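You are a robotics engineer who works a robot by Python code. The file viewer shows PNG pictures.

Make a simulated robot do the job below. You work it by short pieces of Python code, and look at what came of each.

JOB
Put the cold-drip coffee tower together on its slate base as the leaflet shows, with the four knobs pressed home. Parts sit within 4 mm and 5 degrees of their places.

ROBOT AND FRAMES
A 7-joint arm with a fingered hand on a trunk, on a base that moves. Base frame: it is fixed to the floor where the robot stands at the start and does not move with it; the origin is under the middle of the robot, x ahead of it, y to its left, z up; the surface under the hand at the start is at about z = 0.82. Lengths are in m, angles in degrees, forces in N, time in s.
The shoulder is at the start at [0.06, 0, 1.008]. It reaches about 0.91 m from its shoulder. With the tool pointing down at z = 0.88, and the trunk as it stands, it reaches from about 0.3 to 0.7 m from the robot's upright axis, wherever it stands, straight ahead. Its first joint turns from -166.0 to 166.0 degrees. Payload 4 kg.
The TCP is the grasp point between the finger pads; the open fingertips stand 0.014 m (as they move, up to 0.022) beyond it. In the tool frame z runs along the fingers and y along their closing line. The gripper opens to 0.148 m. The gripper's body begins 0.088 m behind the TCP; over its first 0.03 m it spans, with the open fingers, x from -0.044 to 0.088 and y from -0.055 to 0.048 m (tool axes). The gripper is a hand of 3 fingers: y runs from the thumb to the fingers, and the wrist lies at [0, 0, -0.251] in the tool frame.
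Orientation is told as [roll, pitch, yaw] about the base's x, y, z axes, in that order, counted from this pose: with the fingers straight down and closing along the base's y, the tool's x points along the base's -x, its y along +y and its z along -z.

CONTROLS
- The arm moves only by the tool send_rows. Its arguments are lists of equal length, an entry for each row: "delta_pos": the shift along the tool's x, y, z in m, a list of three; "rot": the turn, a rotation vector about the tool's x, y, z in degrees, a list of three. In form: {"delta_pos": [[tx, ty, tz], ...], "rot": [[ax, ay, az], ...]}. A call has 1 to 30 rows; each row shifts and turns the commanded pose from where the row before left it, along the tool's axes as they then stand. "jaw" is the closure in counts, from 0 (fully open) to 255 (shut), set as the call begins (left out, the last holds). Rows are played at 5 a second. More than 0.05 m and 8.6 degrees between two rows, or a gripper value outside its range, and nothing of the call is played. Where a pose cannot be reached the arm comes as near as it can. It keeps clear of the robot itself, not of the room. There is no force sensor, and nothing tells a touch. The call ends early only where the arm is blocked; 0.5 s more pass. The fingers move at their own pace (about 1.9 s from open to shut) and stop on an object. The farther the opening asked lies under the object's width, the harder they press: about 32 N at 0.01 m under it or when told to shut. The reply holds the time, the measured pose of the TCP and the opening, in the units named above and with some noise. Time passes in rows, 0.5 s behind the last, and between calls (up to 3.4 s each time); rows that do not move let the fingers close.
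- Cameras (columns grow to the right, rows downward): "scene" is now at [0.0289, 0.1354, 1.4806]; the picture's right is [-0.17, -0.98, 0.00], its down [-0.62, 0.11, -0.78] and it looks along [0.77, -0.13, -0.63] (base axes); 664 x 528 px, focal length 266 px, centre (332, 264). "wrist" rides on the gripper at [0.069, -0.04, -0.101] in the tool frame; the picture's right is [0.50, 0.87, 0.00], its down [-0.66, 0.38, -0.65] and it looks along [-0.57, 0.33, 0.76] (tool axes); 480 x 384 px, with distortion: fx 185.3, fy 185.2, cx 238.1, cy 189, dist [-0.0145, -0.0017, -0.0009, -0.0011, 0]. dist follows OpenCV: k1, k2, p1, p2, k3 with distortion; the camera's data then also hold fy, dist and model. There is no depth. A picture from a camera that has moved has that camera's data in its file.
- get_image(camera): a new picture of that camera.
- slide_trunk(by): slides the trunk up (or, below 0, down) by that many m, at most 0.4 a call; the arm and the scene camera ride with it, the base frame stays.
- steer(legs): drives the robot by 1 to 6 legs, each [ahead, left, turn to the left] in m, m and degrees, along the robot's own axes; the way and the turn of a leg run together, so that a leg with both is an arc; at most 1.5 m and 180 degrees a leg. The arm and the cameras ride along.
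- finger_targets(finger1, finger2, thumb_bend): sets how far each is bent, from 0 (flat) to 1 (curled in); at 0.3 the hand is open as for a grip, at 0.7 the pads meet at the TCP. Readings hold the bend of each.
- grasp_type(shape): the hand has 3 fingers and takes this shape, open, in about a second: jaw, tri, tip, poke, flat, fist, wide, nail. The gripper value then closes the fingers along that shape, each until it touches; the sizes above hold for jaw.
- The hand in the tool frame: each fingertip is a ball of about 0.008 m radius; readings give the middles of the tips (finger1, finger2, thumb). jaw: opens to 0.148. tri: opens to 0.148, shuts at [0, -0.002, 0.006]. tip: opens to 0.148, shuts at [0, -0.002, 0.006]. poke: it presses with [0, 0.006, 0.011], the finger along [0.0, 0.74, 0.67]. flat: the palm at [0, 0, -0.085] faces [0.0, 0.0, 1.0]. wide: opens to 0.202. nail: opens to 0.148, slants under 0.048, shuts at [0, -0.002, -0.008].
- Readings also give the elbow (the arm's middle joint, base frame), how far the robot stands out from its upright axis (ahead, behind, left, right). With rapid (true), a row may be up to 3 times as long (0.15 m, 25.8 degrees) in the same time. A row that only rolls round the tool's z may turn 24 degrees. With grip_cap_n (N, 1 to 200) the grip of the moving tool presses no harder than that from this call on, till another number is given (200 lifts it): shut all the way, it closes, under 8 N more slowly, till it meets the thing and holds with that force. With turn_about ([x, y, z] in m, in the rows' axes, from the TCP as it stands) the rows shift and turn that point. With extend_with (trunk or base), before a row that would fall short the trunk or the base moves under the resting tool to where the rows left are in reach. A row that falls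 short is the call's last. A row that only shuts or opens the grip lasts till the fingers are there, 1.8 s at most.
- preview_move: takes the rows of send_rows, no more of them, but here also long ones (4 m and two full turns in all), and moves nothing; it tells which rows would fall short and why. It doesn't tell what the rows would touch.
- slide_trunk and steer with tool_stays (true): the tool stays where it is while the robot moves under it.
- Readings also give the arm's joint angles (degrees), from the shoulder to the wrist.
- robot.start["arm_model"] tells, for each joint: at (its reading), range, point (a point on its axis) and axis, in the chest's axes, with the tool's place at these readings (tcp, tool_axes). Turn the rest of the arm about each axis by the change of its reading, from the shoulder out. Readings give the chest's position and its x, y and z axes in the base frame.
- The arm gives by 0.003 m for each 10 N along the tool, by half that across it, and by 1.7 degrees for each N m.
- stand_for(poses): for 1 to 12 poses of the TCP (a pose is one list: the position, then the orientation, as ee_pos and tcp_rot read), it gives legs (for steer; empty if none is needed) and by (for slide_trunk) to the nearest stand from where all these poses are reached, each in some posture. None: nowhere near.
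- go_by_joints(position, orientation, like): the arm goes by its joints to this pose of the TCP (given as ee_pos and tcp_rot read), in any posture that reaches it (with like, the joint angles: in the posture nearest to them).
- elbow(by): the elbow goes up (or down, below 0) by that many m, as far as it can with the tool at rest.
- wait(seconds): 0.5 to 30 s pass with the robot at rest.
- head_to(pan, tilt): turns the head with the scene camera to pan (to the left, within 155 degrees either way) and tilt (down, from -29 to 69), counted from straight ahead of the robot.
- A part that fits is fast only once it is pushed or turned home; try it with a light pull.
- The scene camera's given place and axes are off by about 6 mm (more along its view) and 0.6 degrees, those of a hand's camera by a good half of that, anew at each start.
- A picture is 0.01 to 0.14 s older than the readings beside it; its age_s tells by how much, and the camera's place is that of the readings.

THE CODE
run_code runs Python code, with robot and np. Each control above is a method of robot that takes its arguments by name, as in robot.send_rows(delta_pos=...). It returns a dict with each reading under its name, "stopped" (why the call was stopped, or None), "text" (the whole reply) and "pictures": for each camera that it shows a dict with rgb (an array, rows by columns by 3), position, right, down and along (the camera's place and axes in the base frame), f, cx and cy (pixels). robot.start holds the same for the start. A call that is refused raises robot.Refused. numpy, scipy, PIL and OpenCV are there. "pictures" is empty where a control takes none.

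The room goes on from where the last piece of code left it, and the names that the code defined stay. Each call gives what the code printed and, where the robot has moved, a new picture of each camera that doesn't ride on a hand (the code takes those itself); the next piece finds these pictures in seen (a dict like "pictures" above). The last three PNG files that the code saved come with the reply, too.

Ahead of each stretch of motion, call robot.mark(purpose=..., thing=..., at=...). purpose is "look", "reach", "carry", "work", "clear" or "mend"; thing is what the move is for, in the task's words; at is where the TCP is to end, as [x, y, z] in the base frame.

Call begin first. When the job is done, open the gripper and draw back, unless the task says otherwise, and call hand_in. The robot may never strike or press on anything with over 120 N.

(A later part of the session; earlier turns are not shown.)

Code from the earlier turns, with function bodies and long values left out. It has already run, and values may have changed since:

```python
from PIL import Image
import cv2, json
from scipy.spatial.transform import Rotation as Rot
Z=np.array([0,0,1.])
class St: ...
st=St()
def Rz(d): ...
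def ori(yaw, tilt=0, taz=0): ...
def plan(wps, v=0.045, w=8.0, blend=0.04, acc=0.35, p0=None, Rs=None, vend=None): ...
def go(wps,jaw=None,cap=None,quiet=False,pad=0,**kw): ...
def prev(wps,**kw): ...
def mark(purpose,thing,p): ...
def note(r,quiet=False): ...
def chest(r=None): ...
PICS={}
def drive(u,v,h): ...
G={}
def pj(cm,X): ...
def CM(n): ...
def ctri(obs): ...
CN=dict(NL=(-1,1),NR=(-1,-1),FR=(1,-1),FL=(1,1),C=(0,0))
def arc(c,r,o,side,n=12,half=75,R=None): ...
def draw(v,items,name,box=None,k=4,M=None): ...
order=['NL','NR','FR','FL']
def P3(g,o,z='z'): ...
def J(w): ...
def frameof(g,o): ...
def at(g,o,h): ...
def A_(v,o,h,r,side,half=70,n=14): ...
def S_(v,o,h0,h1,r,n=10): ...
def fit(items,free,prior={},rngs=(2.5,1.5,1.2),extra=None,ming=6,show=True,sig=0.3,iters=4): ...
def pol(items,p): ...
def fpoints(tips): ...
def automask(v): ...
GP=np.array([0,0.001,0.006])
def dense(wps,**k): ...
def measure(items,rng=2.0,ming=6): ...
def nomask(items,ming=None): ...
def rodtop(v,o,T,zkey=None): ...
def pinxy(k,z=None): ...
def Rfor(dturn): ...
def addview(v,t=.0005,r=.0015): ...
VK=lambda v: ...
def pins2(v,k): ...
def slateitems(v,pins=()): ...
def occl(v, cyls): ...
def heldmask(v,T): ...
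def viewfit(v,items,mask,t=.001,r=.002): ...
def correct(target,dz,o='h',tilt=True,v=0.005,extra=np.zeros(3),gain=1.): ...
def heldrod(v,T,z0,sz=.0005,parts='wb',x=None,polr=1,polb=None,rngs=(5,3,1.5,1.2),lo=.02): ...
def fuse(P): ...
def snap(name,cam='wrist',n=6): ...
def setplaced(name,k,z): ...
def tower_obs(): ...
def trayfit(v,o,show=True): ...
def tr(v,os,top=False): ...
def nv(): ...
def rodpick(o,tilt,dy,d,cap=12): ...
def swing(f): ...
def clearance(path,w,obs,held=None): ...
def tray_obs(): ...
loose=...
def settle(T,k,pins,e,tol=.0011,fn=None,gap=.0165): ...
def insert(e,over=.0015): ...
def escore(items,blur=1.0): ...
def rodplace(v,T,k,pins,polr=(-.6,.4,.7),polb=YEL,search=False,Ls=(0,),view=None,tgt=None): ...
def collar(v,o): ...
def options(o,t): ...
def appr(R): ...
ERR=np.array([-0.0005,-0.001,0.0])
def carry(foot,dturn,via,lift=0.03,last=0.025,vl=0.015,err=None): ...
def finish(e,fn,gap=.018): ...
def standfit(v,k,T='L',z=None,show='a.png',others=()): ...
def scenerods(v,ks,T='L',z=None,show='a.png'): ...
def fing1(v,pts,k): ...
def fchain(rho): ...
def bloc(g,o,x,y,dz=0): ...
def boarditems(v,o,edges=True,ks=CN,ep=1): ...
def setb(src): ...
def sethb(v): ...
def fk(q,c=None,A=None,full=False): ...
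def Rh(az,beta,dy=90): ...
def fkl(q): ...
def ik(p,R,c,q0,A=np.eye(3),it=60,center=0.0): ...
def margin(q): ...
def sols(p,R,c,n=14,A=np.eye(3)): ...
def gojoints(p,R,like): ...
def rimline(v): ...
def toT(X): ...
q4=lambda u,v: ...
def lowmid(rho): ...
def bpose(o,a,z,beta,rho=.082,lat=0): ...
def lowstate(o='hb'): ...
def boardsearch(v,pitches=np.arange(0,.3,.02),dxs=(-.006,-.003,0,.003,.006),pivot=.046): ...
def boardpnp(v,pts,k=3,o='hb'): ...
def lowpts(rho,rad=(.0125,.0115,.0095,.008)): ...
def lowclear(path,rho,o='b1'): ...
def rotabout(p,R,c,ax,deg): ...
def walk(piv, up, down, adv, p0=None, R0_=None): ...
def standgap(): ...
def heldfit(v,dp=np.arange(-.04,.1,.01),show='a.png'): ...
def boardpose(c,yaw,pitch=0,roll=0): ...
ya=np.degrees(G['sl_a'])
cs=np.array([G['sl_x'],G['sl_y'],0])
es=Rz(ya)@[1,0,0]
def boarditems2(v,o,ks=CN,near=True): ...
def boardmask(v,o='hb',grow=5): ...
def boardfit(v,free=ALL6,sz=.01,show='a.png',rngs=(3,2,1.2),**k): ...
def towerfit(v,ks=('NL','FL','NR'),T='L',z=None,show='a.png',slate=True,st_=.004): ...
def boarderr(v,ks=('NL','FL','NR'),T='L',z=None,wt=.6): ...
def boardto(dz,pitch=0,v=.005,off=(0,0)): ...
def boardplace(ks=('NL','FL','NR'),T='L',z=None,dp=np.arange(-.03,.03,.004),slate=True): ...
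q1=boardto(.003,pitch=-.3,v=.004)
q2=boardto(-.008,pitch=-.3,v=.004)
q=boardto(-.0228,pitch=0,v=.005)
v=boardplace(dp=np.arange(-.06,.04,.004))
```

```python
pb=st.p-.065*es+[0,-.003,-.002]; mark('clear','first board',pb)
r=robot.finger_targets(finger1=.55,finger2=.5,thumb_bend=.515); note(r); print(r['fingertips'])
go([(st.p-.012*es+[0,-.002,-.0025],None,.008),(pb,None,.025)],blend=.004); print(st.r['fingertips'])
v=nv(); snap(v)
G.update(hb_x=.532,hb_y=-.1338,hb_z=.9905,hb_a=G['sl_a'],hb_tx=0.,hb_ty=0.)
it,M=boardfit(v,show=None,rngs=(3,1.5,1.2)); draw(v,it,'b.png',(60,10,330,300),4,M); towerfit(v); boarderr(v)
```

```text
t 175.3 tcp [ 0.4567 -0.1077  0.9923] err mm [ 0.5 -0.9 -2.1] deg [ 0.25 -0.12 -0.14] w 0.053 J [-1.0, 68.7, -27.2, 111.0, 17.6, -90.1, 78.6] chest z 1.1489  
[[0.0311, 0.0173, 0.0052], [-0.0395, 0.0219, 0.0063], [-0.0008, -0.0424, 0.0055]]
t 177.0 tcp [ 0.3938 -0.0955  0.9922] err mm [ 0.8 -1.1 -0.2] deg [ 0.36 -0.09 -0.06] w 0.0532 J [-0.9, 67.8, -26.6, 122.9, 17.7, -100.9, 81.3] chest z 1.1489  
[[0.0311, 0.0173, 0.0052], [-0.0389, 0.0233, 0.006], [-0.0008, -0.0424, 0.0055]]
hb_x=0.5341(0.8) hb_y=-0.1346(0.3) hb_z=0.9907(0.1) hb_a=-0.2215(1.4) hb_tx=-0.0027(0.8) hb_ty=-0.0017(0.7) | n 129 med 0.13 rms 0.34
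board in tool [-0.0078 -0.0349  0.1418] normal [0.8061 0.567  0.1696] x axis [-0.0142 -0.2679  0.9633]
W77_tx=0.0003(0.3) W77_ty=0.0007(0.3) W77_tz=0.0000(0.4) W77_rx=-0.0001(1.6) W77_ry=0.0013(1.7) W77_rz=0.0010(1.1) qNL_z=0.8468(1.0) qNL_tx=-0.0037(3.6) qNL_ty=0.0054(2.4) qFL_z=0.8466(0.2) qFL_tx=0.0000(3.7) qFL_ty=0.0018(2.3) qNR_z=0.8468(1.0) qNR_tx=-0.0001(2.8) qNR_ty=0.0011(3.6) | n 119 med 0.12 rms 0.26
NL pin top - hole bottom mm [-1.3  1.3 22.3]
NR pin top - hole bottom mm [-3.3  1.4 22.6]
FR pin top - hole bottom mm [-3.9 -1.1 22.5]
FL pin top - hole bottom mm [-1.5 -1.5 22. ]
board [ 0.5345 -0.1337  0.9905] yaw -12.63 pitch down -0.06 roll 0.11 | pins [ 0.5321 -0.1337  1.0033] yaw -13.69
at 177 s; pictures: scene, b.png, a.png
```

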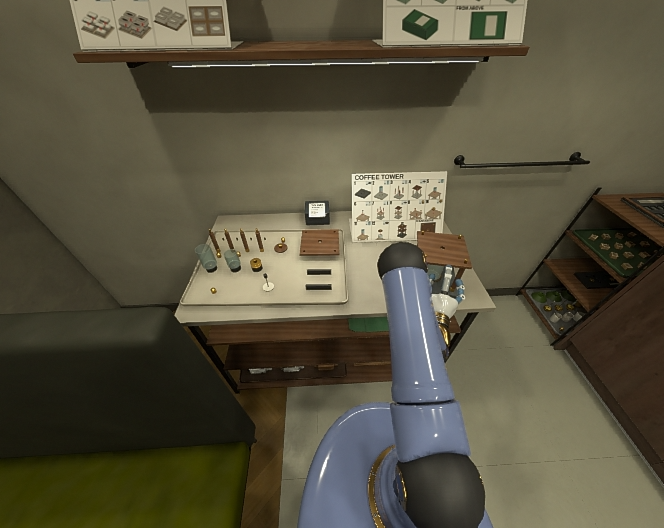

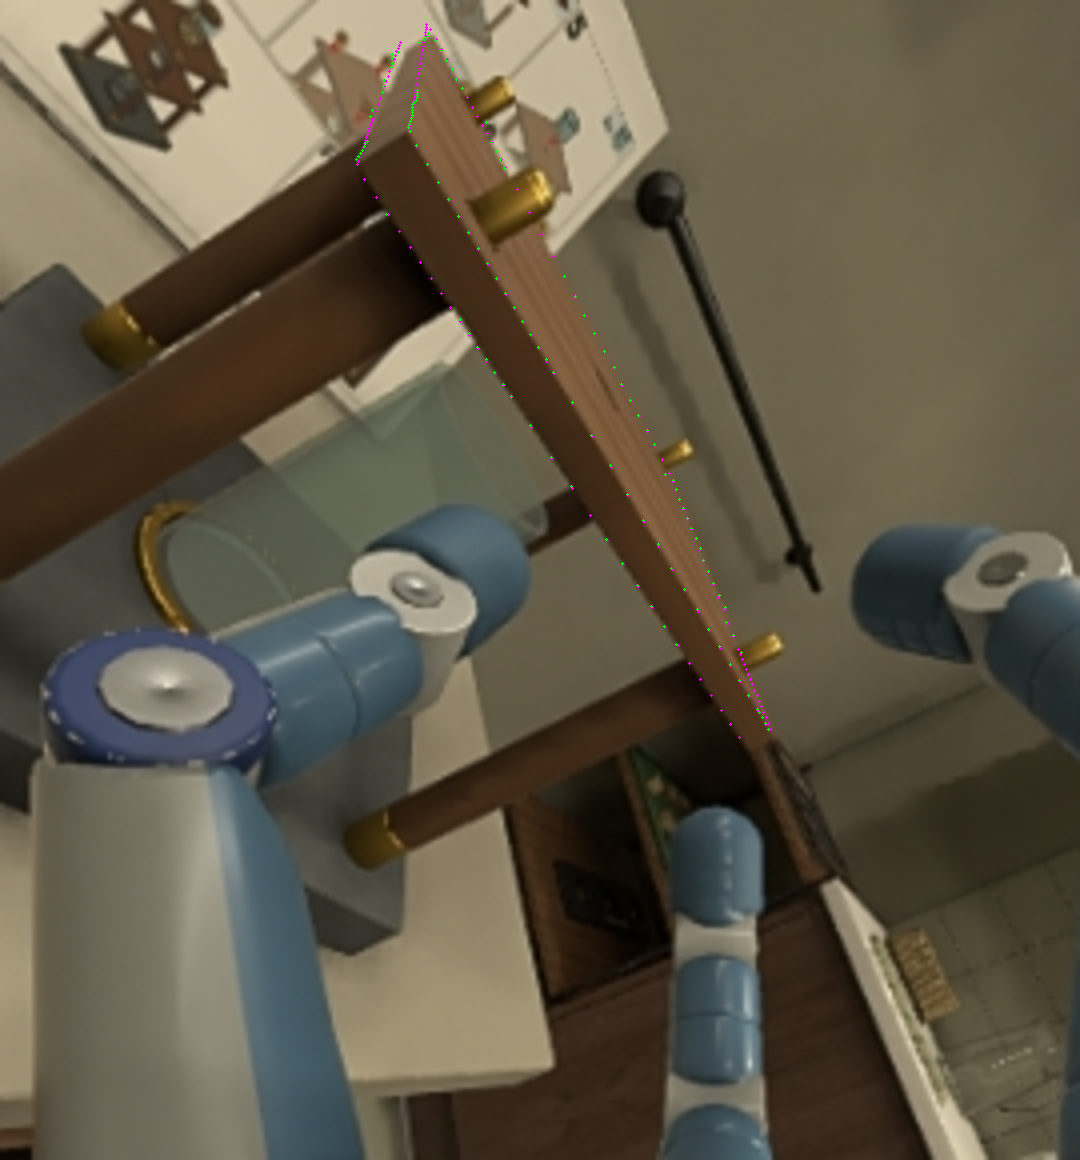

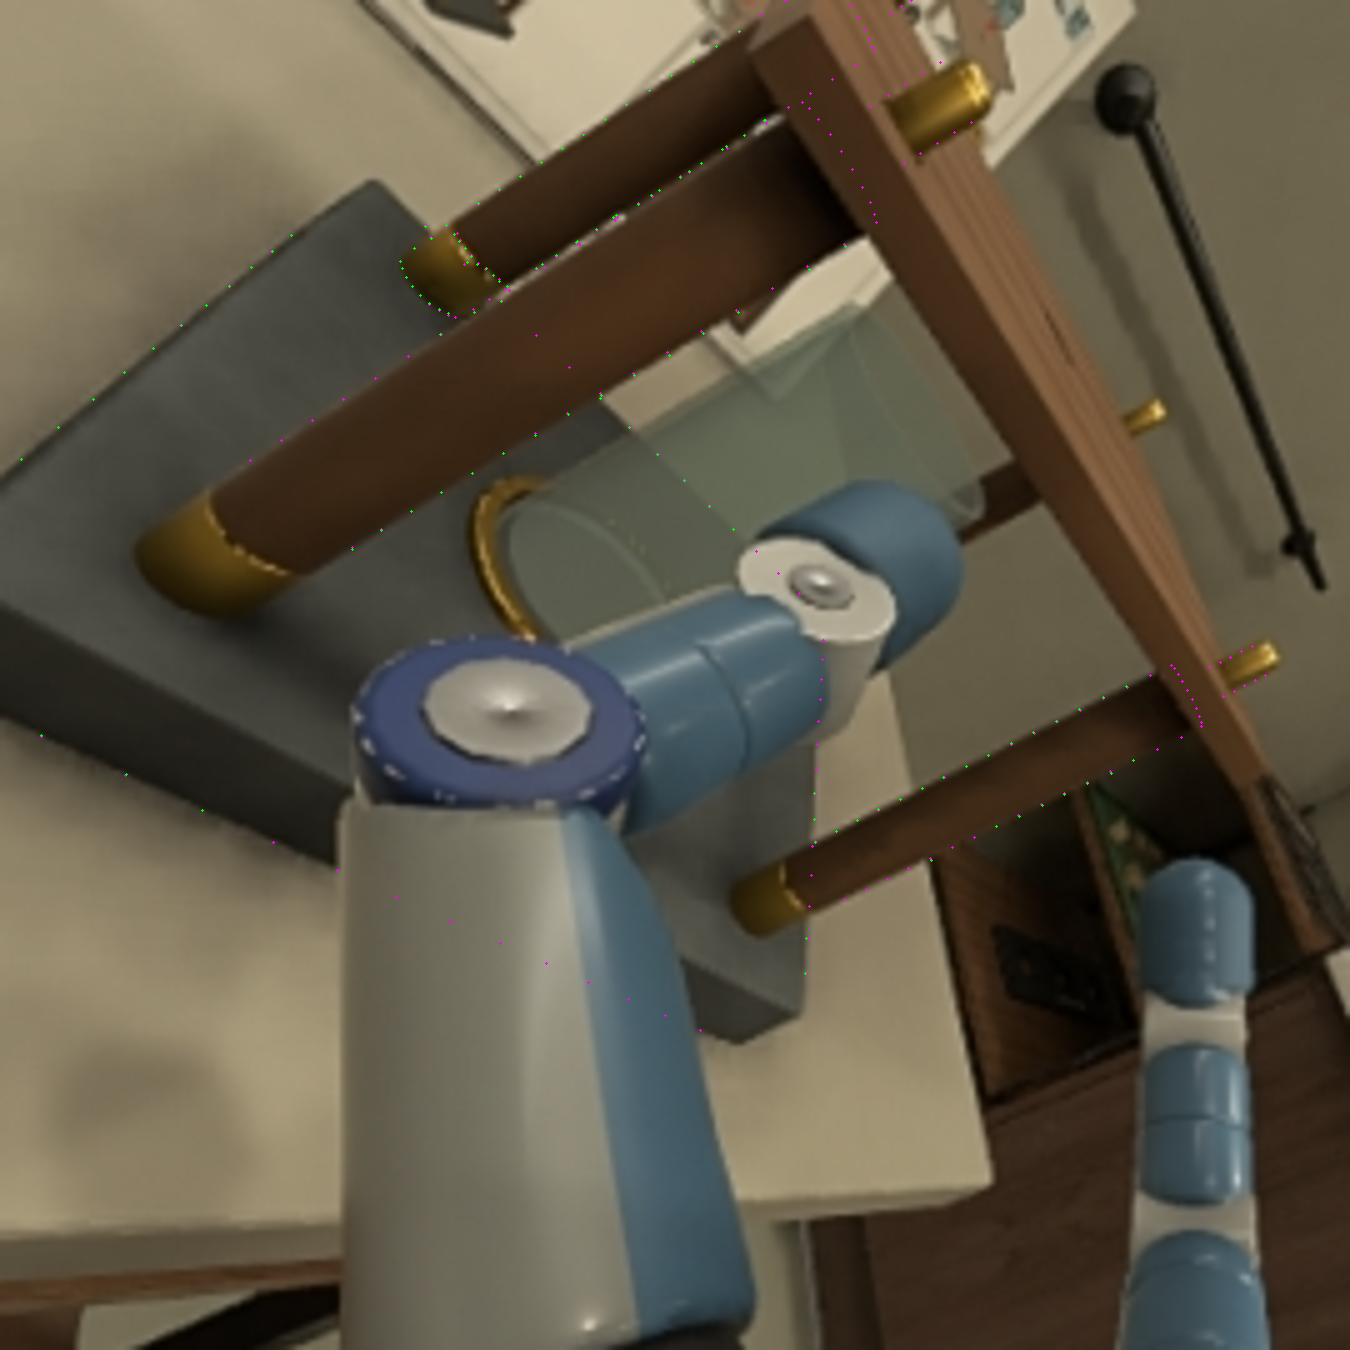

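```python
def views_of(X,minpx=0):
    out=[]
    for k,P in PICS.items():
        if P.get('cam')!='wrist': continue
        cm=CM(k); d=np.array(X)-cm[0]; q=pj(cm,np.array([X]))[0]
        if d@np.array(P['along'])>0.3*np.linalg.norm(d) and 10<q[0]<470 and 10<q[1]<320: out.append((k,round(float(np.linalg.norm(d)),3),np.round(q).tolist(),round(float(np.degrees(np.arcsin(-d[2]/np.linalg.norm(d)))))))
    return sorted(out,key=lambda x:x[1])
print(views_of([.638,.66,.87])[:14])
def montage(vs,X,half,name,size=480,cols=3):
    ims=[]
    for k in vs:
        cm=CM(k); q=pj(cm,np.array([X]))[0]; r=half*(185 if PICS[k]['cam']=='wrist' else 266)/np.linalg.norm(np.array(X)-cm[0])*1.15
        im=Image.fromarray(PICS[k]['rgb']).transform((size,size),Image.EXTENT,(q[0]-r+.5,q[1]-r+.5,q[0]+r+.5,q[1]+r+.5),Image.BICUBIC); a=np.array(im); cv2.putText(a,k,(5,20),0,.6,(255,255,0),2); ims.append(a)
    while len(ims)%cols: ims.append(ims[0]*0)
    Image.fromarray(np.vstack([np.hstack(ims[i:i+cols]) for i in range(0,len(ims),cols)])).save(name)
montage([x[0] for x in views_of([.638,.66,.87])[:9]],[.638,.68,.87],.11,'a.png',500)
```

```text
[('W6', 0.269, [334.0, 247.0], 28), ('W7', 0.269, [334.0, 246.0], 28), ('W5', 0.341, [306.0, 191.0], 45), ('W4', 0.502, [437.0, 150.0], 37), ('W0', 0.905, [289.0, 287.0], 21)]
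at 177 s; pictures: a.png
```

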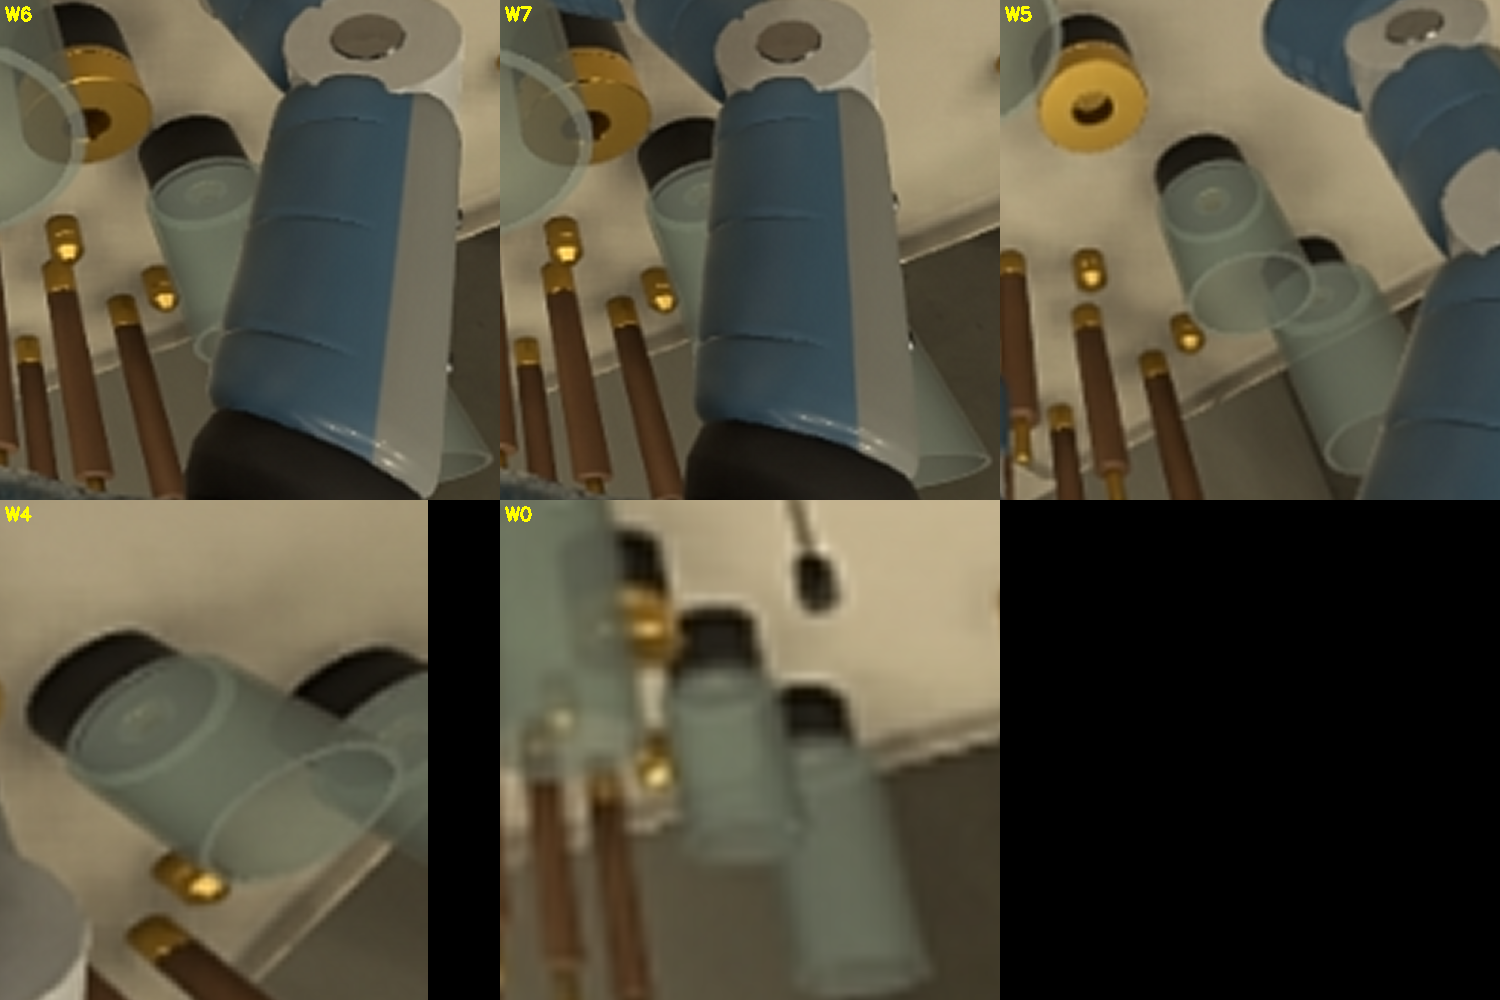

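```python
print({k:round(float(x),4) for k,x in G.items() if not (k[0] in 'WSB' and k[1:2].isalnum() and '_' in k and k.split('_')[0][1:].lstrip('W').isdigit())})
print(loose, GP, ERR)
print([(k,P['stand']) for k,P in PICS.items() if P.get('cam')=='scene'])
```

```text
{'wrist_tx': 0.0003, 'wrist_ty': -0.0035, 'wrist_tz': -0.0007, 'wrist_rx': 0.0022, 'wrist_ry': -0.0015, 'wrist_rz': 0.0011, 'wrist_cx': -0.3572, 'wrist_cy': -0.2557, 'scene_tx': 0.0016, 'scene_ty': -0.0016, 'scene_tz': -0.0077, 'scene_rx': 0.0033, 'scene_ry': -0.003, 'scene_rz': 0.0029, 'scene_cx': -0.2495, 'scene_cy': -0.1101, 'sl_x': 0.5321, 'sl_y': -0.1339, 'sl_z': 0.8453, 'sl_a': -0.2391, 'sl_h': 0.0898, 'pin': 0.066, 'b1_x': 0.5591, 'b1_y': 0.3188, 'b1_z': 0.8575, 'b1_a': -0.1134, 'b2_x': 0.7563, 'b2_y': 0.3037, 'b2_z': 0.8578, 'b2_a': -0.0479, 'bh': 0.0851, 'st0_x': -0.0022, 'st0_y': -0.001, 'st0_a': 0.0006, 'tb_x': 0.3827, 'tb_y': -0.3335, 'tb_z': 0.8146, 'tb_a': -0.0042, 'tb_w': 1.1708, 'bt': 0.0096, 'slt': 0.022, 'rh': 0.005, 'rc': 0.0077, 'pl_x': 0.527, 'pl_y': 0.5111, 'pl_z': 0.8296, 'pl_r': 0.0218, 'ca_x': 0.6226, 'ca_y': 0.4904, 'ca_z1': 0.9276, 'ca_z0': 0.8279, 'ca_r': 0.0289, 'rr': 0.0088, 'pr': 0.004, 'ty_z': 0.8245, 'L1_x': 0.6119, 'L1_y': -0.0854, 'L2_x': 0.5806, 'L2_y': -0.2136, 'L4_x': 0.4837, 'L4_y': -0.0541, 'K1_x': 0.7438, 'K1_y': 0.5644, 'K2_x': 0.7469, 'K2_y': 0.6292, 'K3_x': 0.7496, 'K3_y': 0.6939, 'K4_x': 0.7528, 'K4_y': 0.7588, 'L3_x': 0.4524, 'L3_y': -0.1824, 'rg_o': 0.0346, 'rg_i': 0.031, 'rg_z': 0.8498, 'h_x': 0.4845, 'h_y': -0.0541, 'h_z': 0.8478, 'h_tx': -0.0024, 'h_ty': 0.0047, 'caH': 0.1024, 'pn_r': 0.0039, 'pn_h': 0.0131, 'pn_t': 0.0027, 'pin2': 0.066, 'ca_z': 0.826, 'ca_ri': 0.0265, 'ca_f': 0.002, 'ca_rd': 0.0274, 'fr': 0.0087, 'fh': 0.0185, 'Lh': 0.1335, 'Lt': 0.1565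, 'Kh': 0.1037, 'Kt': 0.1222, 'st2_x': -0.0017, 'st2_y': 0.0012, 'st2_a': 0.0003, 't_x': 0.8326, 't_y': 0.7549, 'sr': 0.0083, 'ptr': 0.004, 'L1_z': 0.8453, 'T1_x': 0.8235, 'T1_y': 0.5606, 'st3_x': -0.0004, 'st3_y': -0.001, 'st3_a': 0.0008, 'L2_z': 0.8453, 'L3_z': 0.8453, 'q_x': 0.5806, 'q_y': -0.2136, 'q_z': 0.8469, 'q_tx': 0.0016, 'q_ty': -0.0015, 'qFL_x': 0.6119, 'qFL_y': -0.0854, 'qFL_z': 0.8466, 'qFL_tx': 0.0, 'qFL_ty': 0.0018, 'qFR_x': 0.5806, 'qFR_y': -0.2136, 'qFR_z': 0.8477, 'qFR_tx': 0.0013, 'qFR_ty': 0.0134, 'qNR_x': 0.4524, 'qNR_y': -0.1824, 'qNR_z': 0.8468, 'qNR_tx': -0.0001, 'qNR_ty': 0.0011, 'L4_z': 0.8453, 'qNL_x': 0.4837, 'qNL_y': -0.0541, 'qNL_z': 0.8468, 'qNL_tx': -0.0037, 'qNL_ty': 0.0054, 'hb_x': 0.5341, 'hb_y': -0.1346, 'hb_z': 0.9907, 'hb_a': -0.2215, 'hb_tx': -0.0027, 'hb_ty': -0.0017, 'rm_x': 0.44, 'rm_y': 0.3, 'rm_z': 0.836, 'rm_a': -0.048, 'st5_x': -0.0046, 'st5_y': -0.0004, 'st5_a': 0.0013, 'bp': 0.0661}
{'plunger': ([0.527, 0.511, 0.8245], 0.072, 0.012), 'valve': ([0.633, 0.57, 0.8245], 0.043, 0.023), 'funnel': ([0.638, 0.66, 0.8245], 0.085, 0.028), 'tank': ([0.641, 0.76, 0.8245], 0.115, 0.032), 'lid': ([0.75, 0.478, 0.8245], 0.025, 0.03), 'b1': ([0.547, 0.3135, 0.8245], 0.033, 0.12), 'b2': ([0.756, 0.304, 0.8245], 0.033, 0.12)} [0.    0.001 0.006] [-0.0005 -0.001   0.    ]
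[('S2', 0), ('S3', 1), ('S4', 1), ('S5', 1), ('S0', 0), ('S15', 1), ('S16', 1), ('S17', 2), ('S21', 3), ('S26', 3), ('S36', 4), ('S44', 4), ('S51', 4), ('S58', 4), ('S59', 5), ('S60', 5), ('S_b1', 6), ('S_b2', 6)]
at 177 s; pictures: none, as the robot has not moved
```

```python
print(ctri([('W5',np.array([306.9,202.6])),('W4',np.array([446.3,161.6]))]),ctri([('W5',np.array([295.1,178.1])),('W4',np.array([417.1,144.4]))]))
G.update(fu_x=.638,fu_y=.660,fu_z=.844,fu_tx=0.,fu_ty=0.,fuH=.065,fu_r=.027,fu_ri=.025,ho_r=.022,ho_z=-.0195)
def fuitems(v,o='fu',H='fuH',r='fu_r',ri='fu_ri',holder=True):
    it=S_(v,o,.004,H,r)+A_(v,o,H,r,'far',70)+A_(v,o,0,r,'near',70)
    return it
for v_ in('W4','W5','S17','S_b2'):
    draw(v_,fuitems(v_)+A_(v_,'fu','fuH','fu_r','near',70)+A_(v_,'fu','ho_z','ho_r','near',70),'t_%s.png'%v_)
ims=[Image.open('t_%s.png'%v_).resize((750,750)) for v_ in('W4','W5','S17','S_b2')]
Image.fromarray(np.vstack([np.hstack(ims[:2]),np.hstack(ims[2:])])).save('a.png')
```

```text
(array([0.6337, 0.6348, 0.9169]), [[-0.4, 0.0], [0.5, -0.2]]) (array([0.6398, 0.6416, 0.8459]), [[-0.3, 0.0], [0.3, -0.2]])
at 177 s; pictures: t_S17.png, t_S_b2.png, a.png
```

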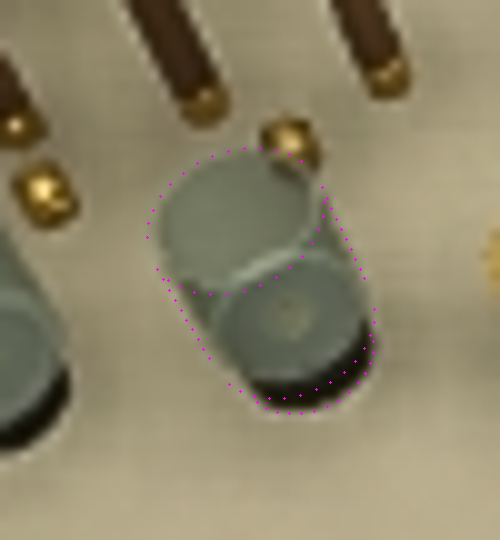

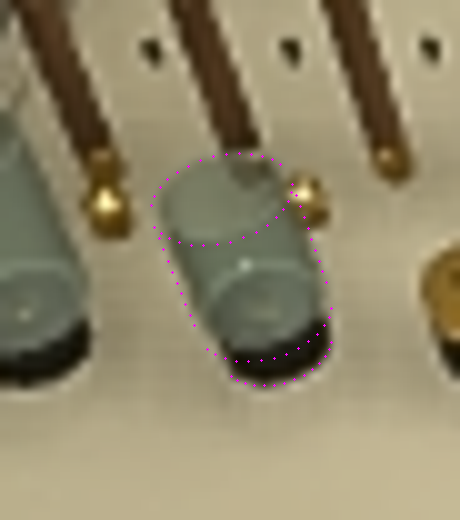

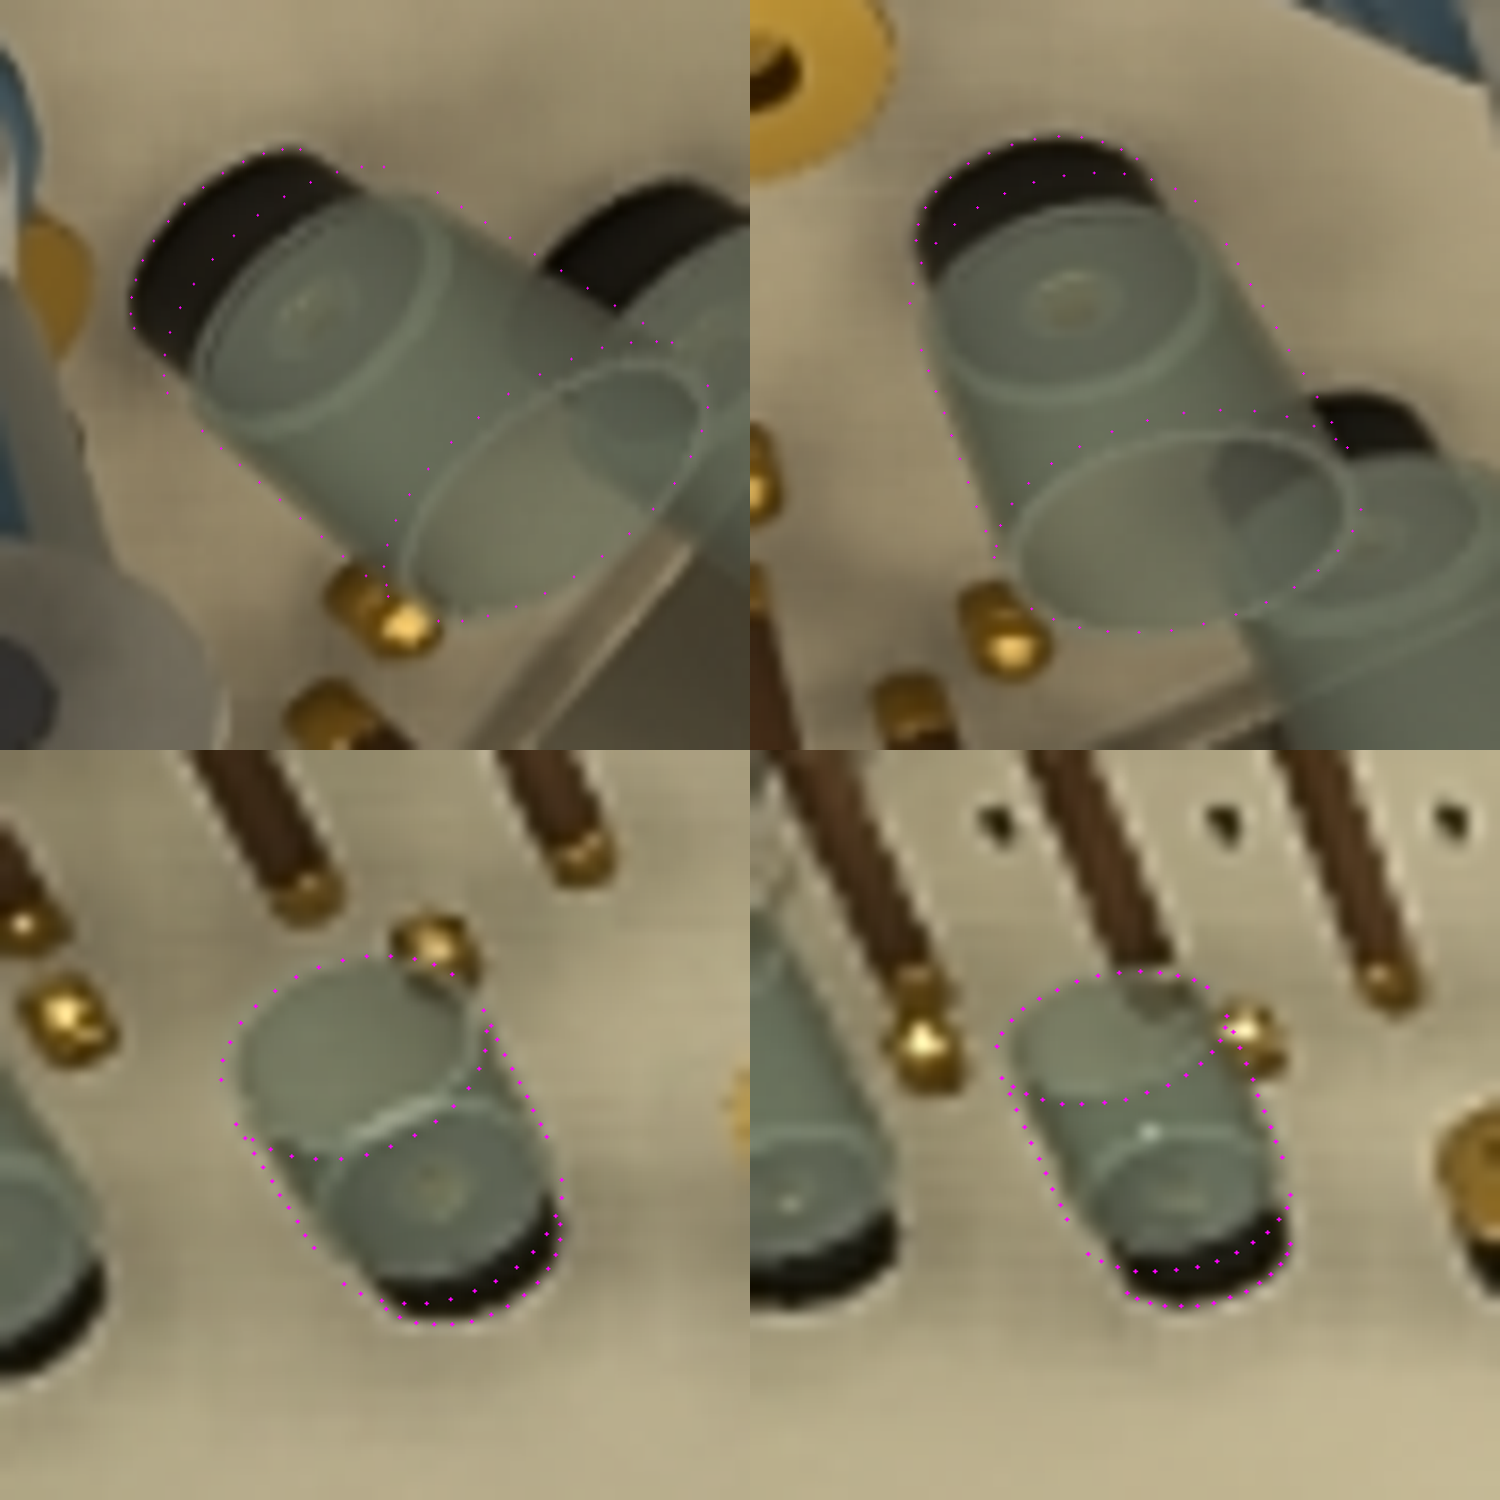

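```python
G.update(fu_z=.8485,fuH=.061,fu_r=.0245,fu_ri=.0228,ho_r=.0215,ho_z=0.,ho_x=.638,ho_y=.66,ho_tx=0.,ho_ty=0.,fu_rm=.0236)
def holder(v,o,r='ho_r'): return [(v,lambda g,c:arc(np.array([g[o+'_x'],g[o+'_y'],g['ty_z']]),g[r],c,'near',14,75))]
def fuitems(v,o='fu',H='fuH',r='fu_r',ri='fu_ri'):
    return pol(S_(v,o,.004,H,r),1)+pol(A_(v,o,H,r,'far',60),1)+pol(A_(v,o,0,r,'near',45),-1)+pol(A_(v,o,H,r,'near',55),-1)
its=[]
for v_ in('W4','W5','S17','S_b2'): its+=fuitems(v_)+pol(holder(v_,'fu'),1)
M=fit(its,['fu_x','fu_y','fu_z','fuH','fu_r','ho_r'],{},rngs=(2,1.5,1.2),ming=2.5)
for v_ in('W4','W5','S17','S_b2'): draw(v_,its,'t_%s.png'%v_,M=M)
ims=[Image.open('t_%s.png'%v_).resize((600,600)) for v_ in('W4','W5','S17','S_b2')]
Image.fromarray(np.vstack([np.hstack(ims[:2]),np.hstack(ims[2:])])).save('a.png')
# leaflet, rectified, from the closest pictures
def leaf(vn,name,k=3200):
    cm=CM(vn); vv=np.linspace(.165,-.275,int(.44*k)); s=np.linspace(.33,0,int(.33*k)); V,S=np.meshgrid(vv,s); ang=np.arctan2(.07,.128)
    X=np.c_[.78+S.ravel()*np.sin(ang),V.ravel(),.822+S.ravel()*np.cos(ang)]; q=pj(cm,X).reshape(V.shape+(2,)).astype(np.float32)
    Image.fromarray(cv2.remap(PICS[vn]['rgb'],q[...,0],q[...,1],cv2.INTER_CUBIC)).save(name)
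print(views_of([.86,-.22,.99])[:8]); print(views_of([.83,.11,.92])[:8])
```

```text
fu_x=0.6381(0.1) fu_y=0.6593(0.2) fu_z=0.8508(0.2) fuH=0.0597(0.2) fu_r=0.0253(0.1) ho_r=0.0214(0.2) | n 289 med 0.15 rms 0.30
[('W1', 0.272, [172.0, 151.0], 12), ('W3', 0.497, [394.0, 261.0], 21), ('W74', 0.517, [184.0, 67.0], 6), ('W76', 0.517, [194.0, 61.0], 2), ('W73', 0.518, [187.0, 64.0], 8), ('W75', 0.518, [187.0, 65.0], 4), ('W2', 0.566, [362.0, 283.0], 19), ('W51', 0.574, [364.0, 282.0], 16)]
[('W1', 0.35, [431.0, 90.0], 21), ('W51', 0.415, [454.0, 142.0], 33), ('W15', 0.418, [282.0, 226.0], 37), ('W57', 0.438, [315.0, 296.0], 18), ('W4', 0.472, [158.0, 235.0], 32), ('W65', 0.5, [327.0, 104.0], 4), ('W69', 0.506, [305.0, 115.0], 3), ('W70', 0.506, [305.0, 115.0], 3)]
at 177 s; pictures: t_S17.png, t_S_b2.png, a.png
```

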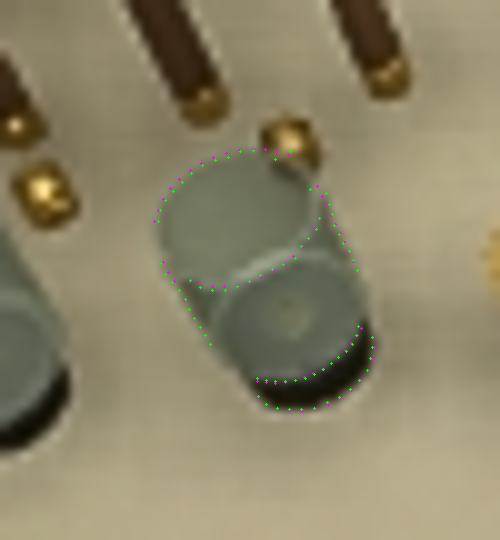

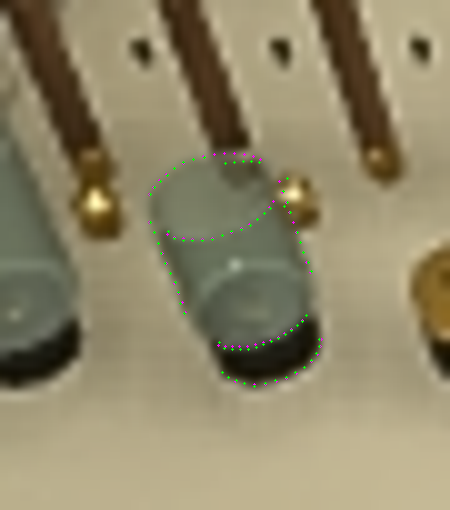

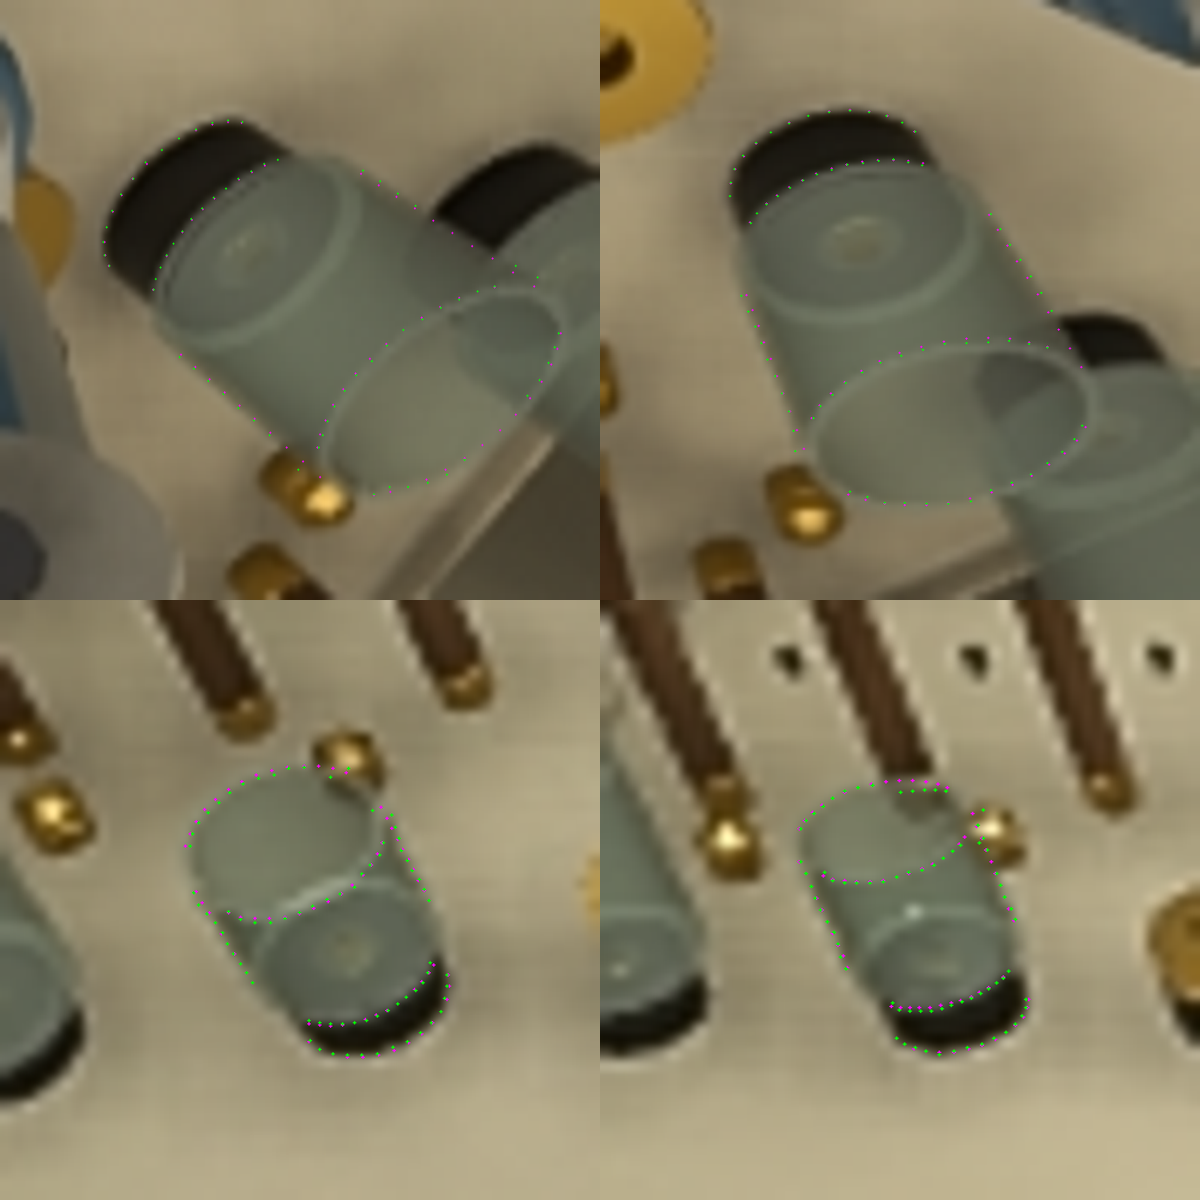

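```python
leaf('W1','a.png')
```

```text
at 177 s; pictures: a.png
```

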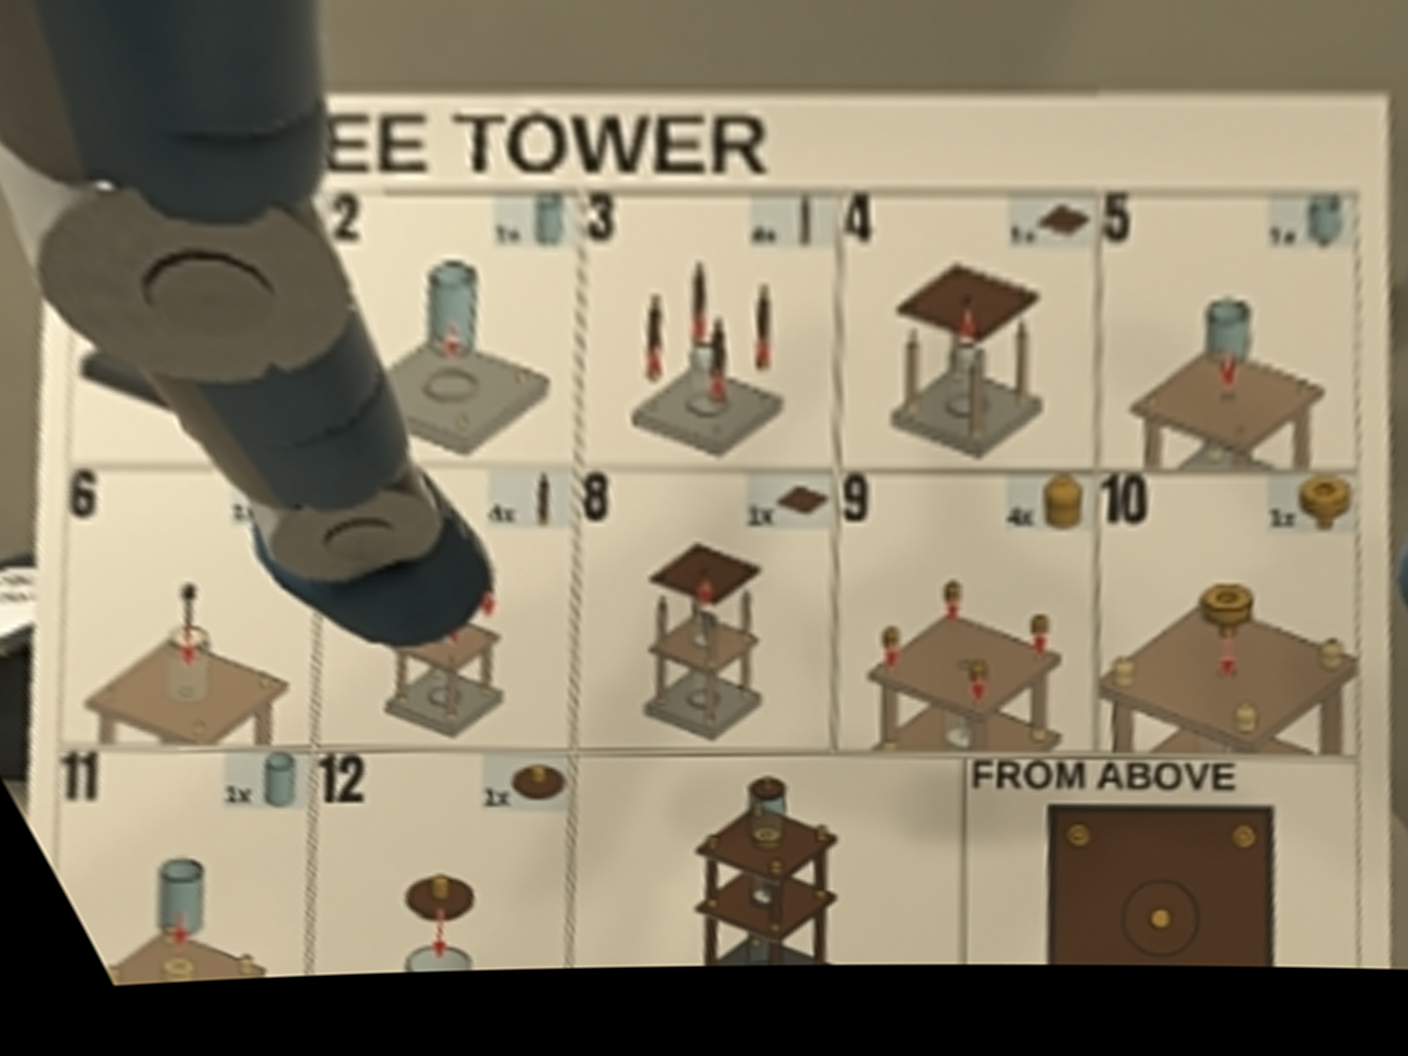

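```python
for k in('W5','W6','W10','W12','W17','W18','W20','W45','W47','W50'):
    if k in PICS: P=PICS[k]; print(k,P['r']['joint angles'],np.round(P['tcp'],3),'yaw',round(np.degrees(np.arctan2(P['tR'][1,1],P['tR'][0,1]))-90))
cA=np.array([.125,.332,1.148]); c,A=chest(); print(c)
def azA(p,cc=cA): return np.degrees(np.arctan2(p[1]-cc[1],p[0]-cc[0]-.06))
g=np.array([G['fu_x'],G['fu_y'],.895]); print(azA(g))
obs=[o for o in tray_obs() if o[0] not in('funnel','b1')]
for dy in(-60,-75,-90,-105,-120):
    R=ori(azA(g)+dy); print(dy,clearance(dense([(g+[0,0,.006],R)],p0=g+[0,0,.08],Rs=R),.075,obs),[np.round(s[0]) for s in sols(g,R,cA,6)[:1]])
```

```text
W5 [-46.4, 41.5, -20.2, 78.5, 15.0, 62.6, -74.8] [0.614 0.487 1.01 ] yaw 10
W6 [-44.7, 52.4, -17.8, 79.6, 18.3, 50.9, -76.9] [0.622 0.49  0.898] yaw 10
W10 [14.7, 43.4, -36.6, 102.3, 36.1, 45.2, -98.5] [ 0.529 -0.134  0.92 ] yaw -60
W12 [14.7, 44.5, -37.0, 99.9, 34.4, 48.5, -96.6] [ 0.531 -0.134  0.921] yaw -60
W17 [-45.6, 38.0, -49.8, 85.3, 30.0, 70.5, 2.9] [0.679 0.442 1.07 ] yaw -101
W18 [-31.5, 63.3, -35.0, 41.1, 32.8, 74.2, -11.4] [0.814 0.557 1.01 ] yaw -70
W20 [-31.9, 68.6, -36.2, 41.2, 36.2, 69.2, 12.7] [0.822 0.561 0.954] yaw -95
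W45 [-42.3, 73.7, -31.8, 35.0, 37.8, 47.6, -12.6] [0.831 0.753 0.947] yaw -57
W47 [9.7, 32.4, -52.0, 116.1, 52.4, 32.3, -44.2] [ 0.484 -0.054  0.991] yaw -141
W50 [13.3, 38.5, -50.6, 110.0, 49.9, 41.0, -40.5] [ 0.483 -0.053  0.968] yaw -142
[-0.1816  0.1523  1.1489]
35.84014368102398
-60 {'valve': 27, 'tank': 17} [array([-47.,  54., -18.,  78.,  19.,  51., -42.])]
-75 {'tank': 3} [array([-41.,  52.,  -8.,  78.,   9.,  50., -21.])]
-90 {'tank': -6} [array([-42.,  53., -10.,  78.,  10.,  50.,  -6.])]
-105 {'tank': -6} [array([-43.,  53., -11.,  78.,  11.,  50.,   8.])]
-120 {'tank': 3} [array([-43.,  53., -12.,  78.,  13.,  51.,  22.])]
at 177 s; pictures: none, as the robot has not moved
```

```python
Rg=ori(azA(g)-37); print(clearance(dense([(g+[0,0,.006],Rg)],p0=g+[0,0,.08],Rs=Rg),.075,obs))
c,A=chest(); hov=np.r_[g[:2],.995]; pC_=c+A@(hov-cA); RC_=A@Rg; print(pC_)
q0=np.array(st.r['joint angles']); ss=sols(pC_,RC_,c,14,A)
q1,e_,_=ik(pC_,RC_,c,[-42,42,-15,80,12,62,-62],A); print(np.round(q1),e_,[np.round(s[0]) for s in ss])
def handpts(q):
    p,R,pts=fk(q,full=True); fp=np.vstack([fpoints(np.array(st.r['fingertips'])),[[0.069,-0.04,-0.115,0.025]],[[0,0,z,.055] for z in(-.13,-.18,-.25)]]); return p,np.c_[p+fp[:,:3]@R.T,fp[:,3]]
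def towergap(Xr,top=1.005):
    B=(Xr[:,:3]-cs)@Rz(ya); return (np.linalg.norm(np.maximum(np.abs(B-[0,0,(top+.822)/2])-[.09,.09,(top-.822)/2],0),axis=1)-Xr[:,3]).min()
def tablegap(Xr): return (np.linalg.norm(np.maximum(np.abs(Xr[:,:3]-[.65,.25,.78])-[.267,.585,.06],0),axis=1)-Xr[:,3]).min()
for s in np.linspace(0,1,13):
    p,Xr=handpts(q0+(q1-q0)*s); print(round(s,2),np.round(p,3),'tower %.3f table %.3f'%(towergap(Xr),tablegap(Xr)))
```

```text
{'valve': 24}
[0.3333 0.4768 0.9958]
[-45.  44. -15.  75.  11.  62. -60.] 6.314416322404762e-06 [array([-41.,  44.,  -9.,  75.,   7.,  62., -57.]), array([-16.,  47.,  33.,  75., -27.,  65., -37.]), array([ -71.,   65.,  -72.,   75., -119.,  -81.,   94.]), array([110., -62., 113.,  75.,  56.,  78., -85.]), array([ -6.,  55.,  54.,  75., 136., -71., 153.]), array([ 108.,  -70.,  101.,   75., -113.,  -85.,   91.])]
0.0 [ 0.392 -0.096  0.993] tower 0.027 table 0.095
0.08 [ 0.434 -0.074  0.967] tower -0.004 table 0.068
0.17 [ 0.471 -0.042  0.944] tower -0.012 table 0.044
0.25 [0.502 0.001 0.923] tower -0.013 table 0.025
0.33 [0.524 0.052 0.906] tower 0.015 table 0.014
0.42 [0.536 0.11  0.894] tower 0.074 table 0.004
0.5 [0.537 0.172 0.888] tower 0.139 table 0.000
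0.58 [0.527 0.235 0.888] tower 0.206 table 0.005
0.67 [0.505 0.296 0.895] tower 0.270 table 0.018
0.75 [0.474 0.353 0.91 ] tower 0.323 table 0.039
0.83 [0.433 0.403 0.932] tower 0.369 table 0.067
0.92 [0.386 0.445 0.96 ] tower 0.407 table 0.101
1.0 [0.333 0.477 0.996] tower 0.446 table 0.139
at 177 s; pictures: none, as the robot has not moved
```

```python
for (u,vv,z,beta,az) in[(.38,.10,1.10,15,-10),(.37,.12,1.08,25,-5),(.36,.15,1.06,35,0),(.36,.10,1.06,30,-8)]:
    pm=np.array([u,vv,z]); Rm=Rh(az,beta,-150); q=q0.copy(); gaps=[]
    for p_,R_ in plan([(st.p+[-.02,.03,.03],None),(pm,Rm)]):
        q,e_,_=ik(p_,R_,c,q,A); gaps.append(towergap(handpts(q)[1]))
    P_=[handpts(q+(q1-q)*s) for s in np.linspace(0,1,13)]
    print(np.round(q),'rows gap %.3f'%min(gaps),'tower %.3f table %.3f'%(min(towergap(x[1]) for x in P_),min(tablegap(x[1]) for x in P_)),np.round([x[0] for x in P_[::3]],2).tolist())
```

```text
[-26.  19. -30. 146.   6. -56.  68.] rows gap 0.036 tower 0.128 table 0.115 [[0.38, 0.1, 1.1], [0.44, 0.18, 1.04], [0.45, 0.29, 1.0], [0.41, 0.39, 0.98], [0.33, 0.48, 1.0]]
[-27.  14. -31. 145.  -3. -42.  69.] rows gap 0.036 tower 0.142 table 0.126 [[0.37, 0.12, 1.08], [0.42, 0.19, 1.04], [0.43, 0.28, 1.01], [0.4, 0.38, 0.99], [0.33, 0.48, 1.0]]
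[-28.  12. -30. 143. -10. -28.  72.] rows gap 0.035 tower 0.165 table 0.135 [[0.36, 0.15, 1.06], [0.4, 0.2, 1.04], [0.42, 0.28, 1.01], [0.39, 0.38, 1.0], [0.33, 0.48, 1.0]]
[-25.  15. -31. 145.  -3. -37.  70.] rows gap 0.035 tower 0.131 table 0.124 [[0.36, 0.1, 1.06], [0.41, 0.17, 1.03], [0.43, 0.27, 1.0], [0.4, 0.38, 0.99], [0.33, 0.48, 1.0]]
at 177 s; pictures: none, as the robot has not moved
```

```python
sh=[x['shape'] for x in st.log]; print([s for i,s in enumerate(sh) if i==0 or s!=sh[i-1]])
pm=np.array([.405,.14,1.085]); Rm=Rh(-8,18,-150); w=[(st.p+[-.015,.035,.03],None),(pm,Rm)]
q=q0.copy(); gaps=[]
for p_,R_ in plan(w,w=6):
    q,e_,_=ik(p_,R_,c,q,A); gaps.append(towergap(handpts(q)[1]))
P_=[handpts(q+(q1-q)*s) for s in np.linspace(0,1,13)]
print(np.round(q),'rows gap %.3f'%min(gaps),'tower %.3f table %.3f'%(min(towergap(x[1]) for x in P_),min(tablegap(x[1]) for x in P_)))
prev(w,w=6)
```

```text
['jaw', 'wide', 'fingers', 'flat', 'fingers', 'jaw', 'fingers']
[-27.  21. -24. 141.  11. -51.  65.] rows gap 0.034 tower 0.143 table 0.111
9 rows: every row is in reach
fingertips at the last pose, as now bent (base frame): [[0.448, -0.028, 1.116], [0.413, -0.054, 1.062], [0.451, 0.012, 1.062]]
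at 177 s; pictures: scene
```

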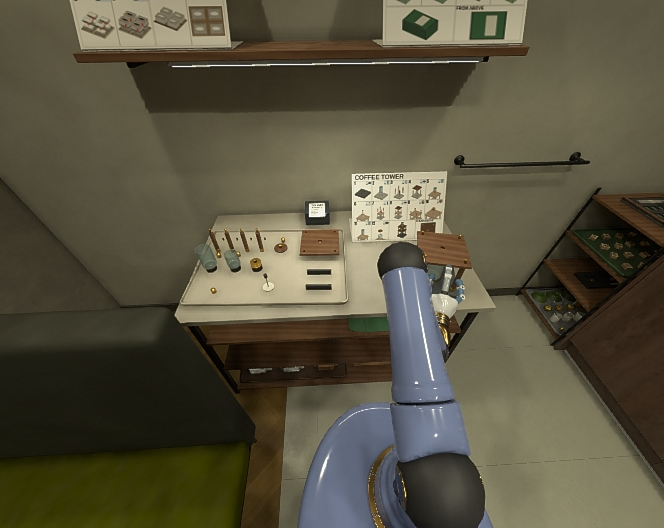

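```python
mark('reach','short glass',g)
go(w,w=6,jaw=J(.075))
gojoints(pC_,RC_,q1)
c,A=chest(); print(c)
assert st.mp[2]>.98
drive(.123,.330,0)
r=robot.head_to(pan=-12,tilt=52); note(r)
v=nv(); snap(v); snap('S_a1','scene'); print(v)
```

```text
t 179.5 tcp [0.4056 0.1381 1.0818] err mm [ 0.6 -1.9 -3.2] deg [-0.03 -0.13 -0.13] w 0.0738 J [-26.8, 21.9, -24.4, 140.8, 10.6, -51.7, 65.6] chest z 1.1502  
t 182.0 tcp [0.3338 0.4764 0.9961] err mm [ 0.5 -0.4  0.3] deg [-0.1  -0.21  0.26] w 0.0738 J [-42.9, 43.5, -11.5, 75.8, 8.8, 61.5, -58.8] chest z 1.1499  
[-0.1814  0.1524  1.1499]
t 184.9 tcp [0.6306 0.6561 0.9967] err mm [ 0.5 -0.5  1.9] deg [ 0.09 -0.19  0.09] w 0.0738 J [-42.8, 43.5, -11.4, 75.8, 8.9, 61.4, -58.7] chest z 1.1486  
chest [0.1198 0.3254 1.1486] heading 0.4604046102543222 [0.583, 0.323, 0.378, 0.303] [0.2344, 0.2559, -20.6]
t 186.0 tcp [0.6307 0.6563 0.9964] err mm [ 0.5 -0.3  1.6] deg [ 0.09 -0.19  0.09] w 0.0738 J [-42.8, 43.4, -11.4, 75.9, 8.9, 61.3, -58.7] chest z 1.1486  
W78
at 186 s; pictures: scene
```

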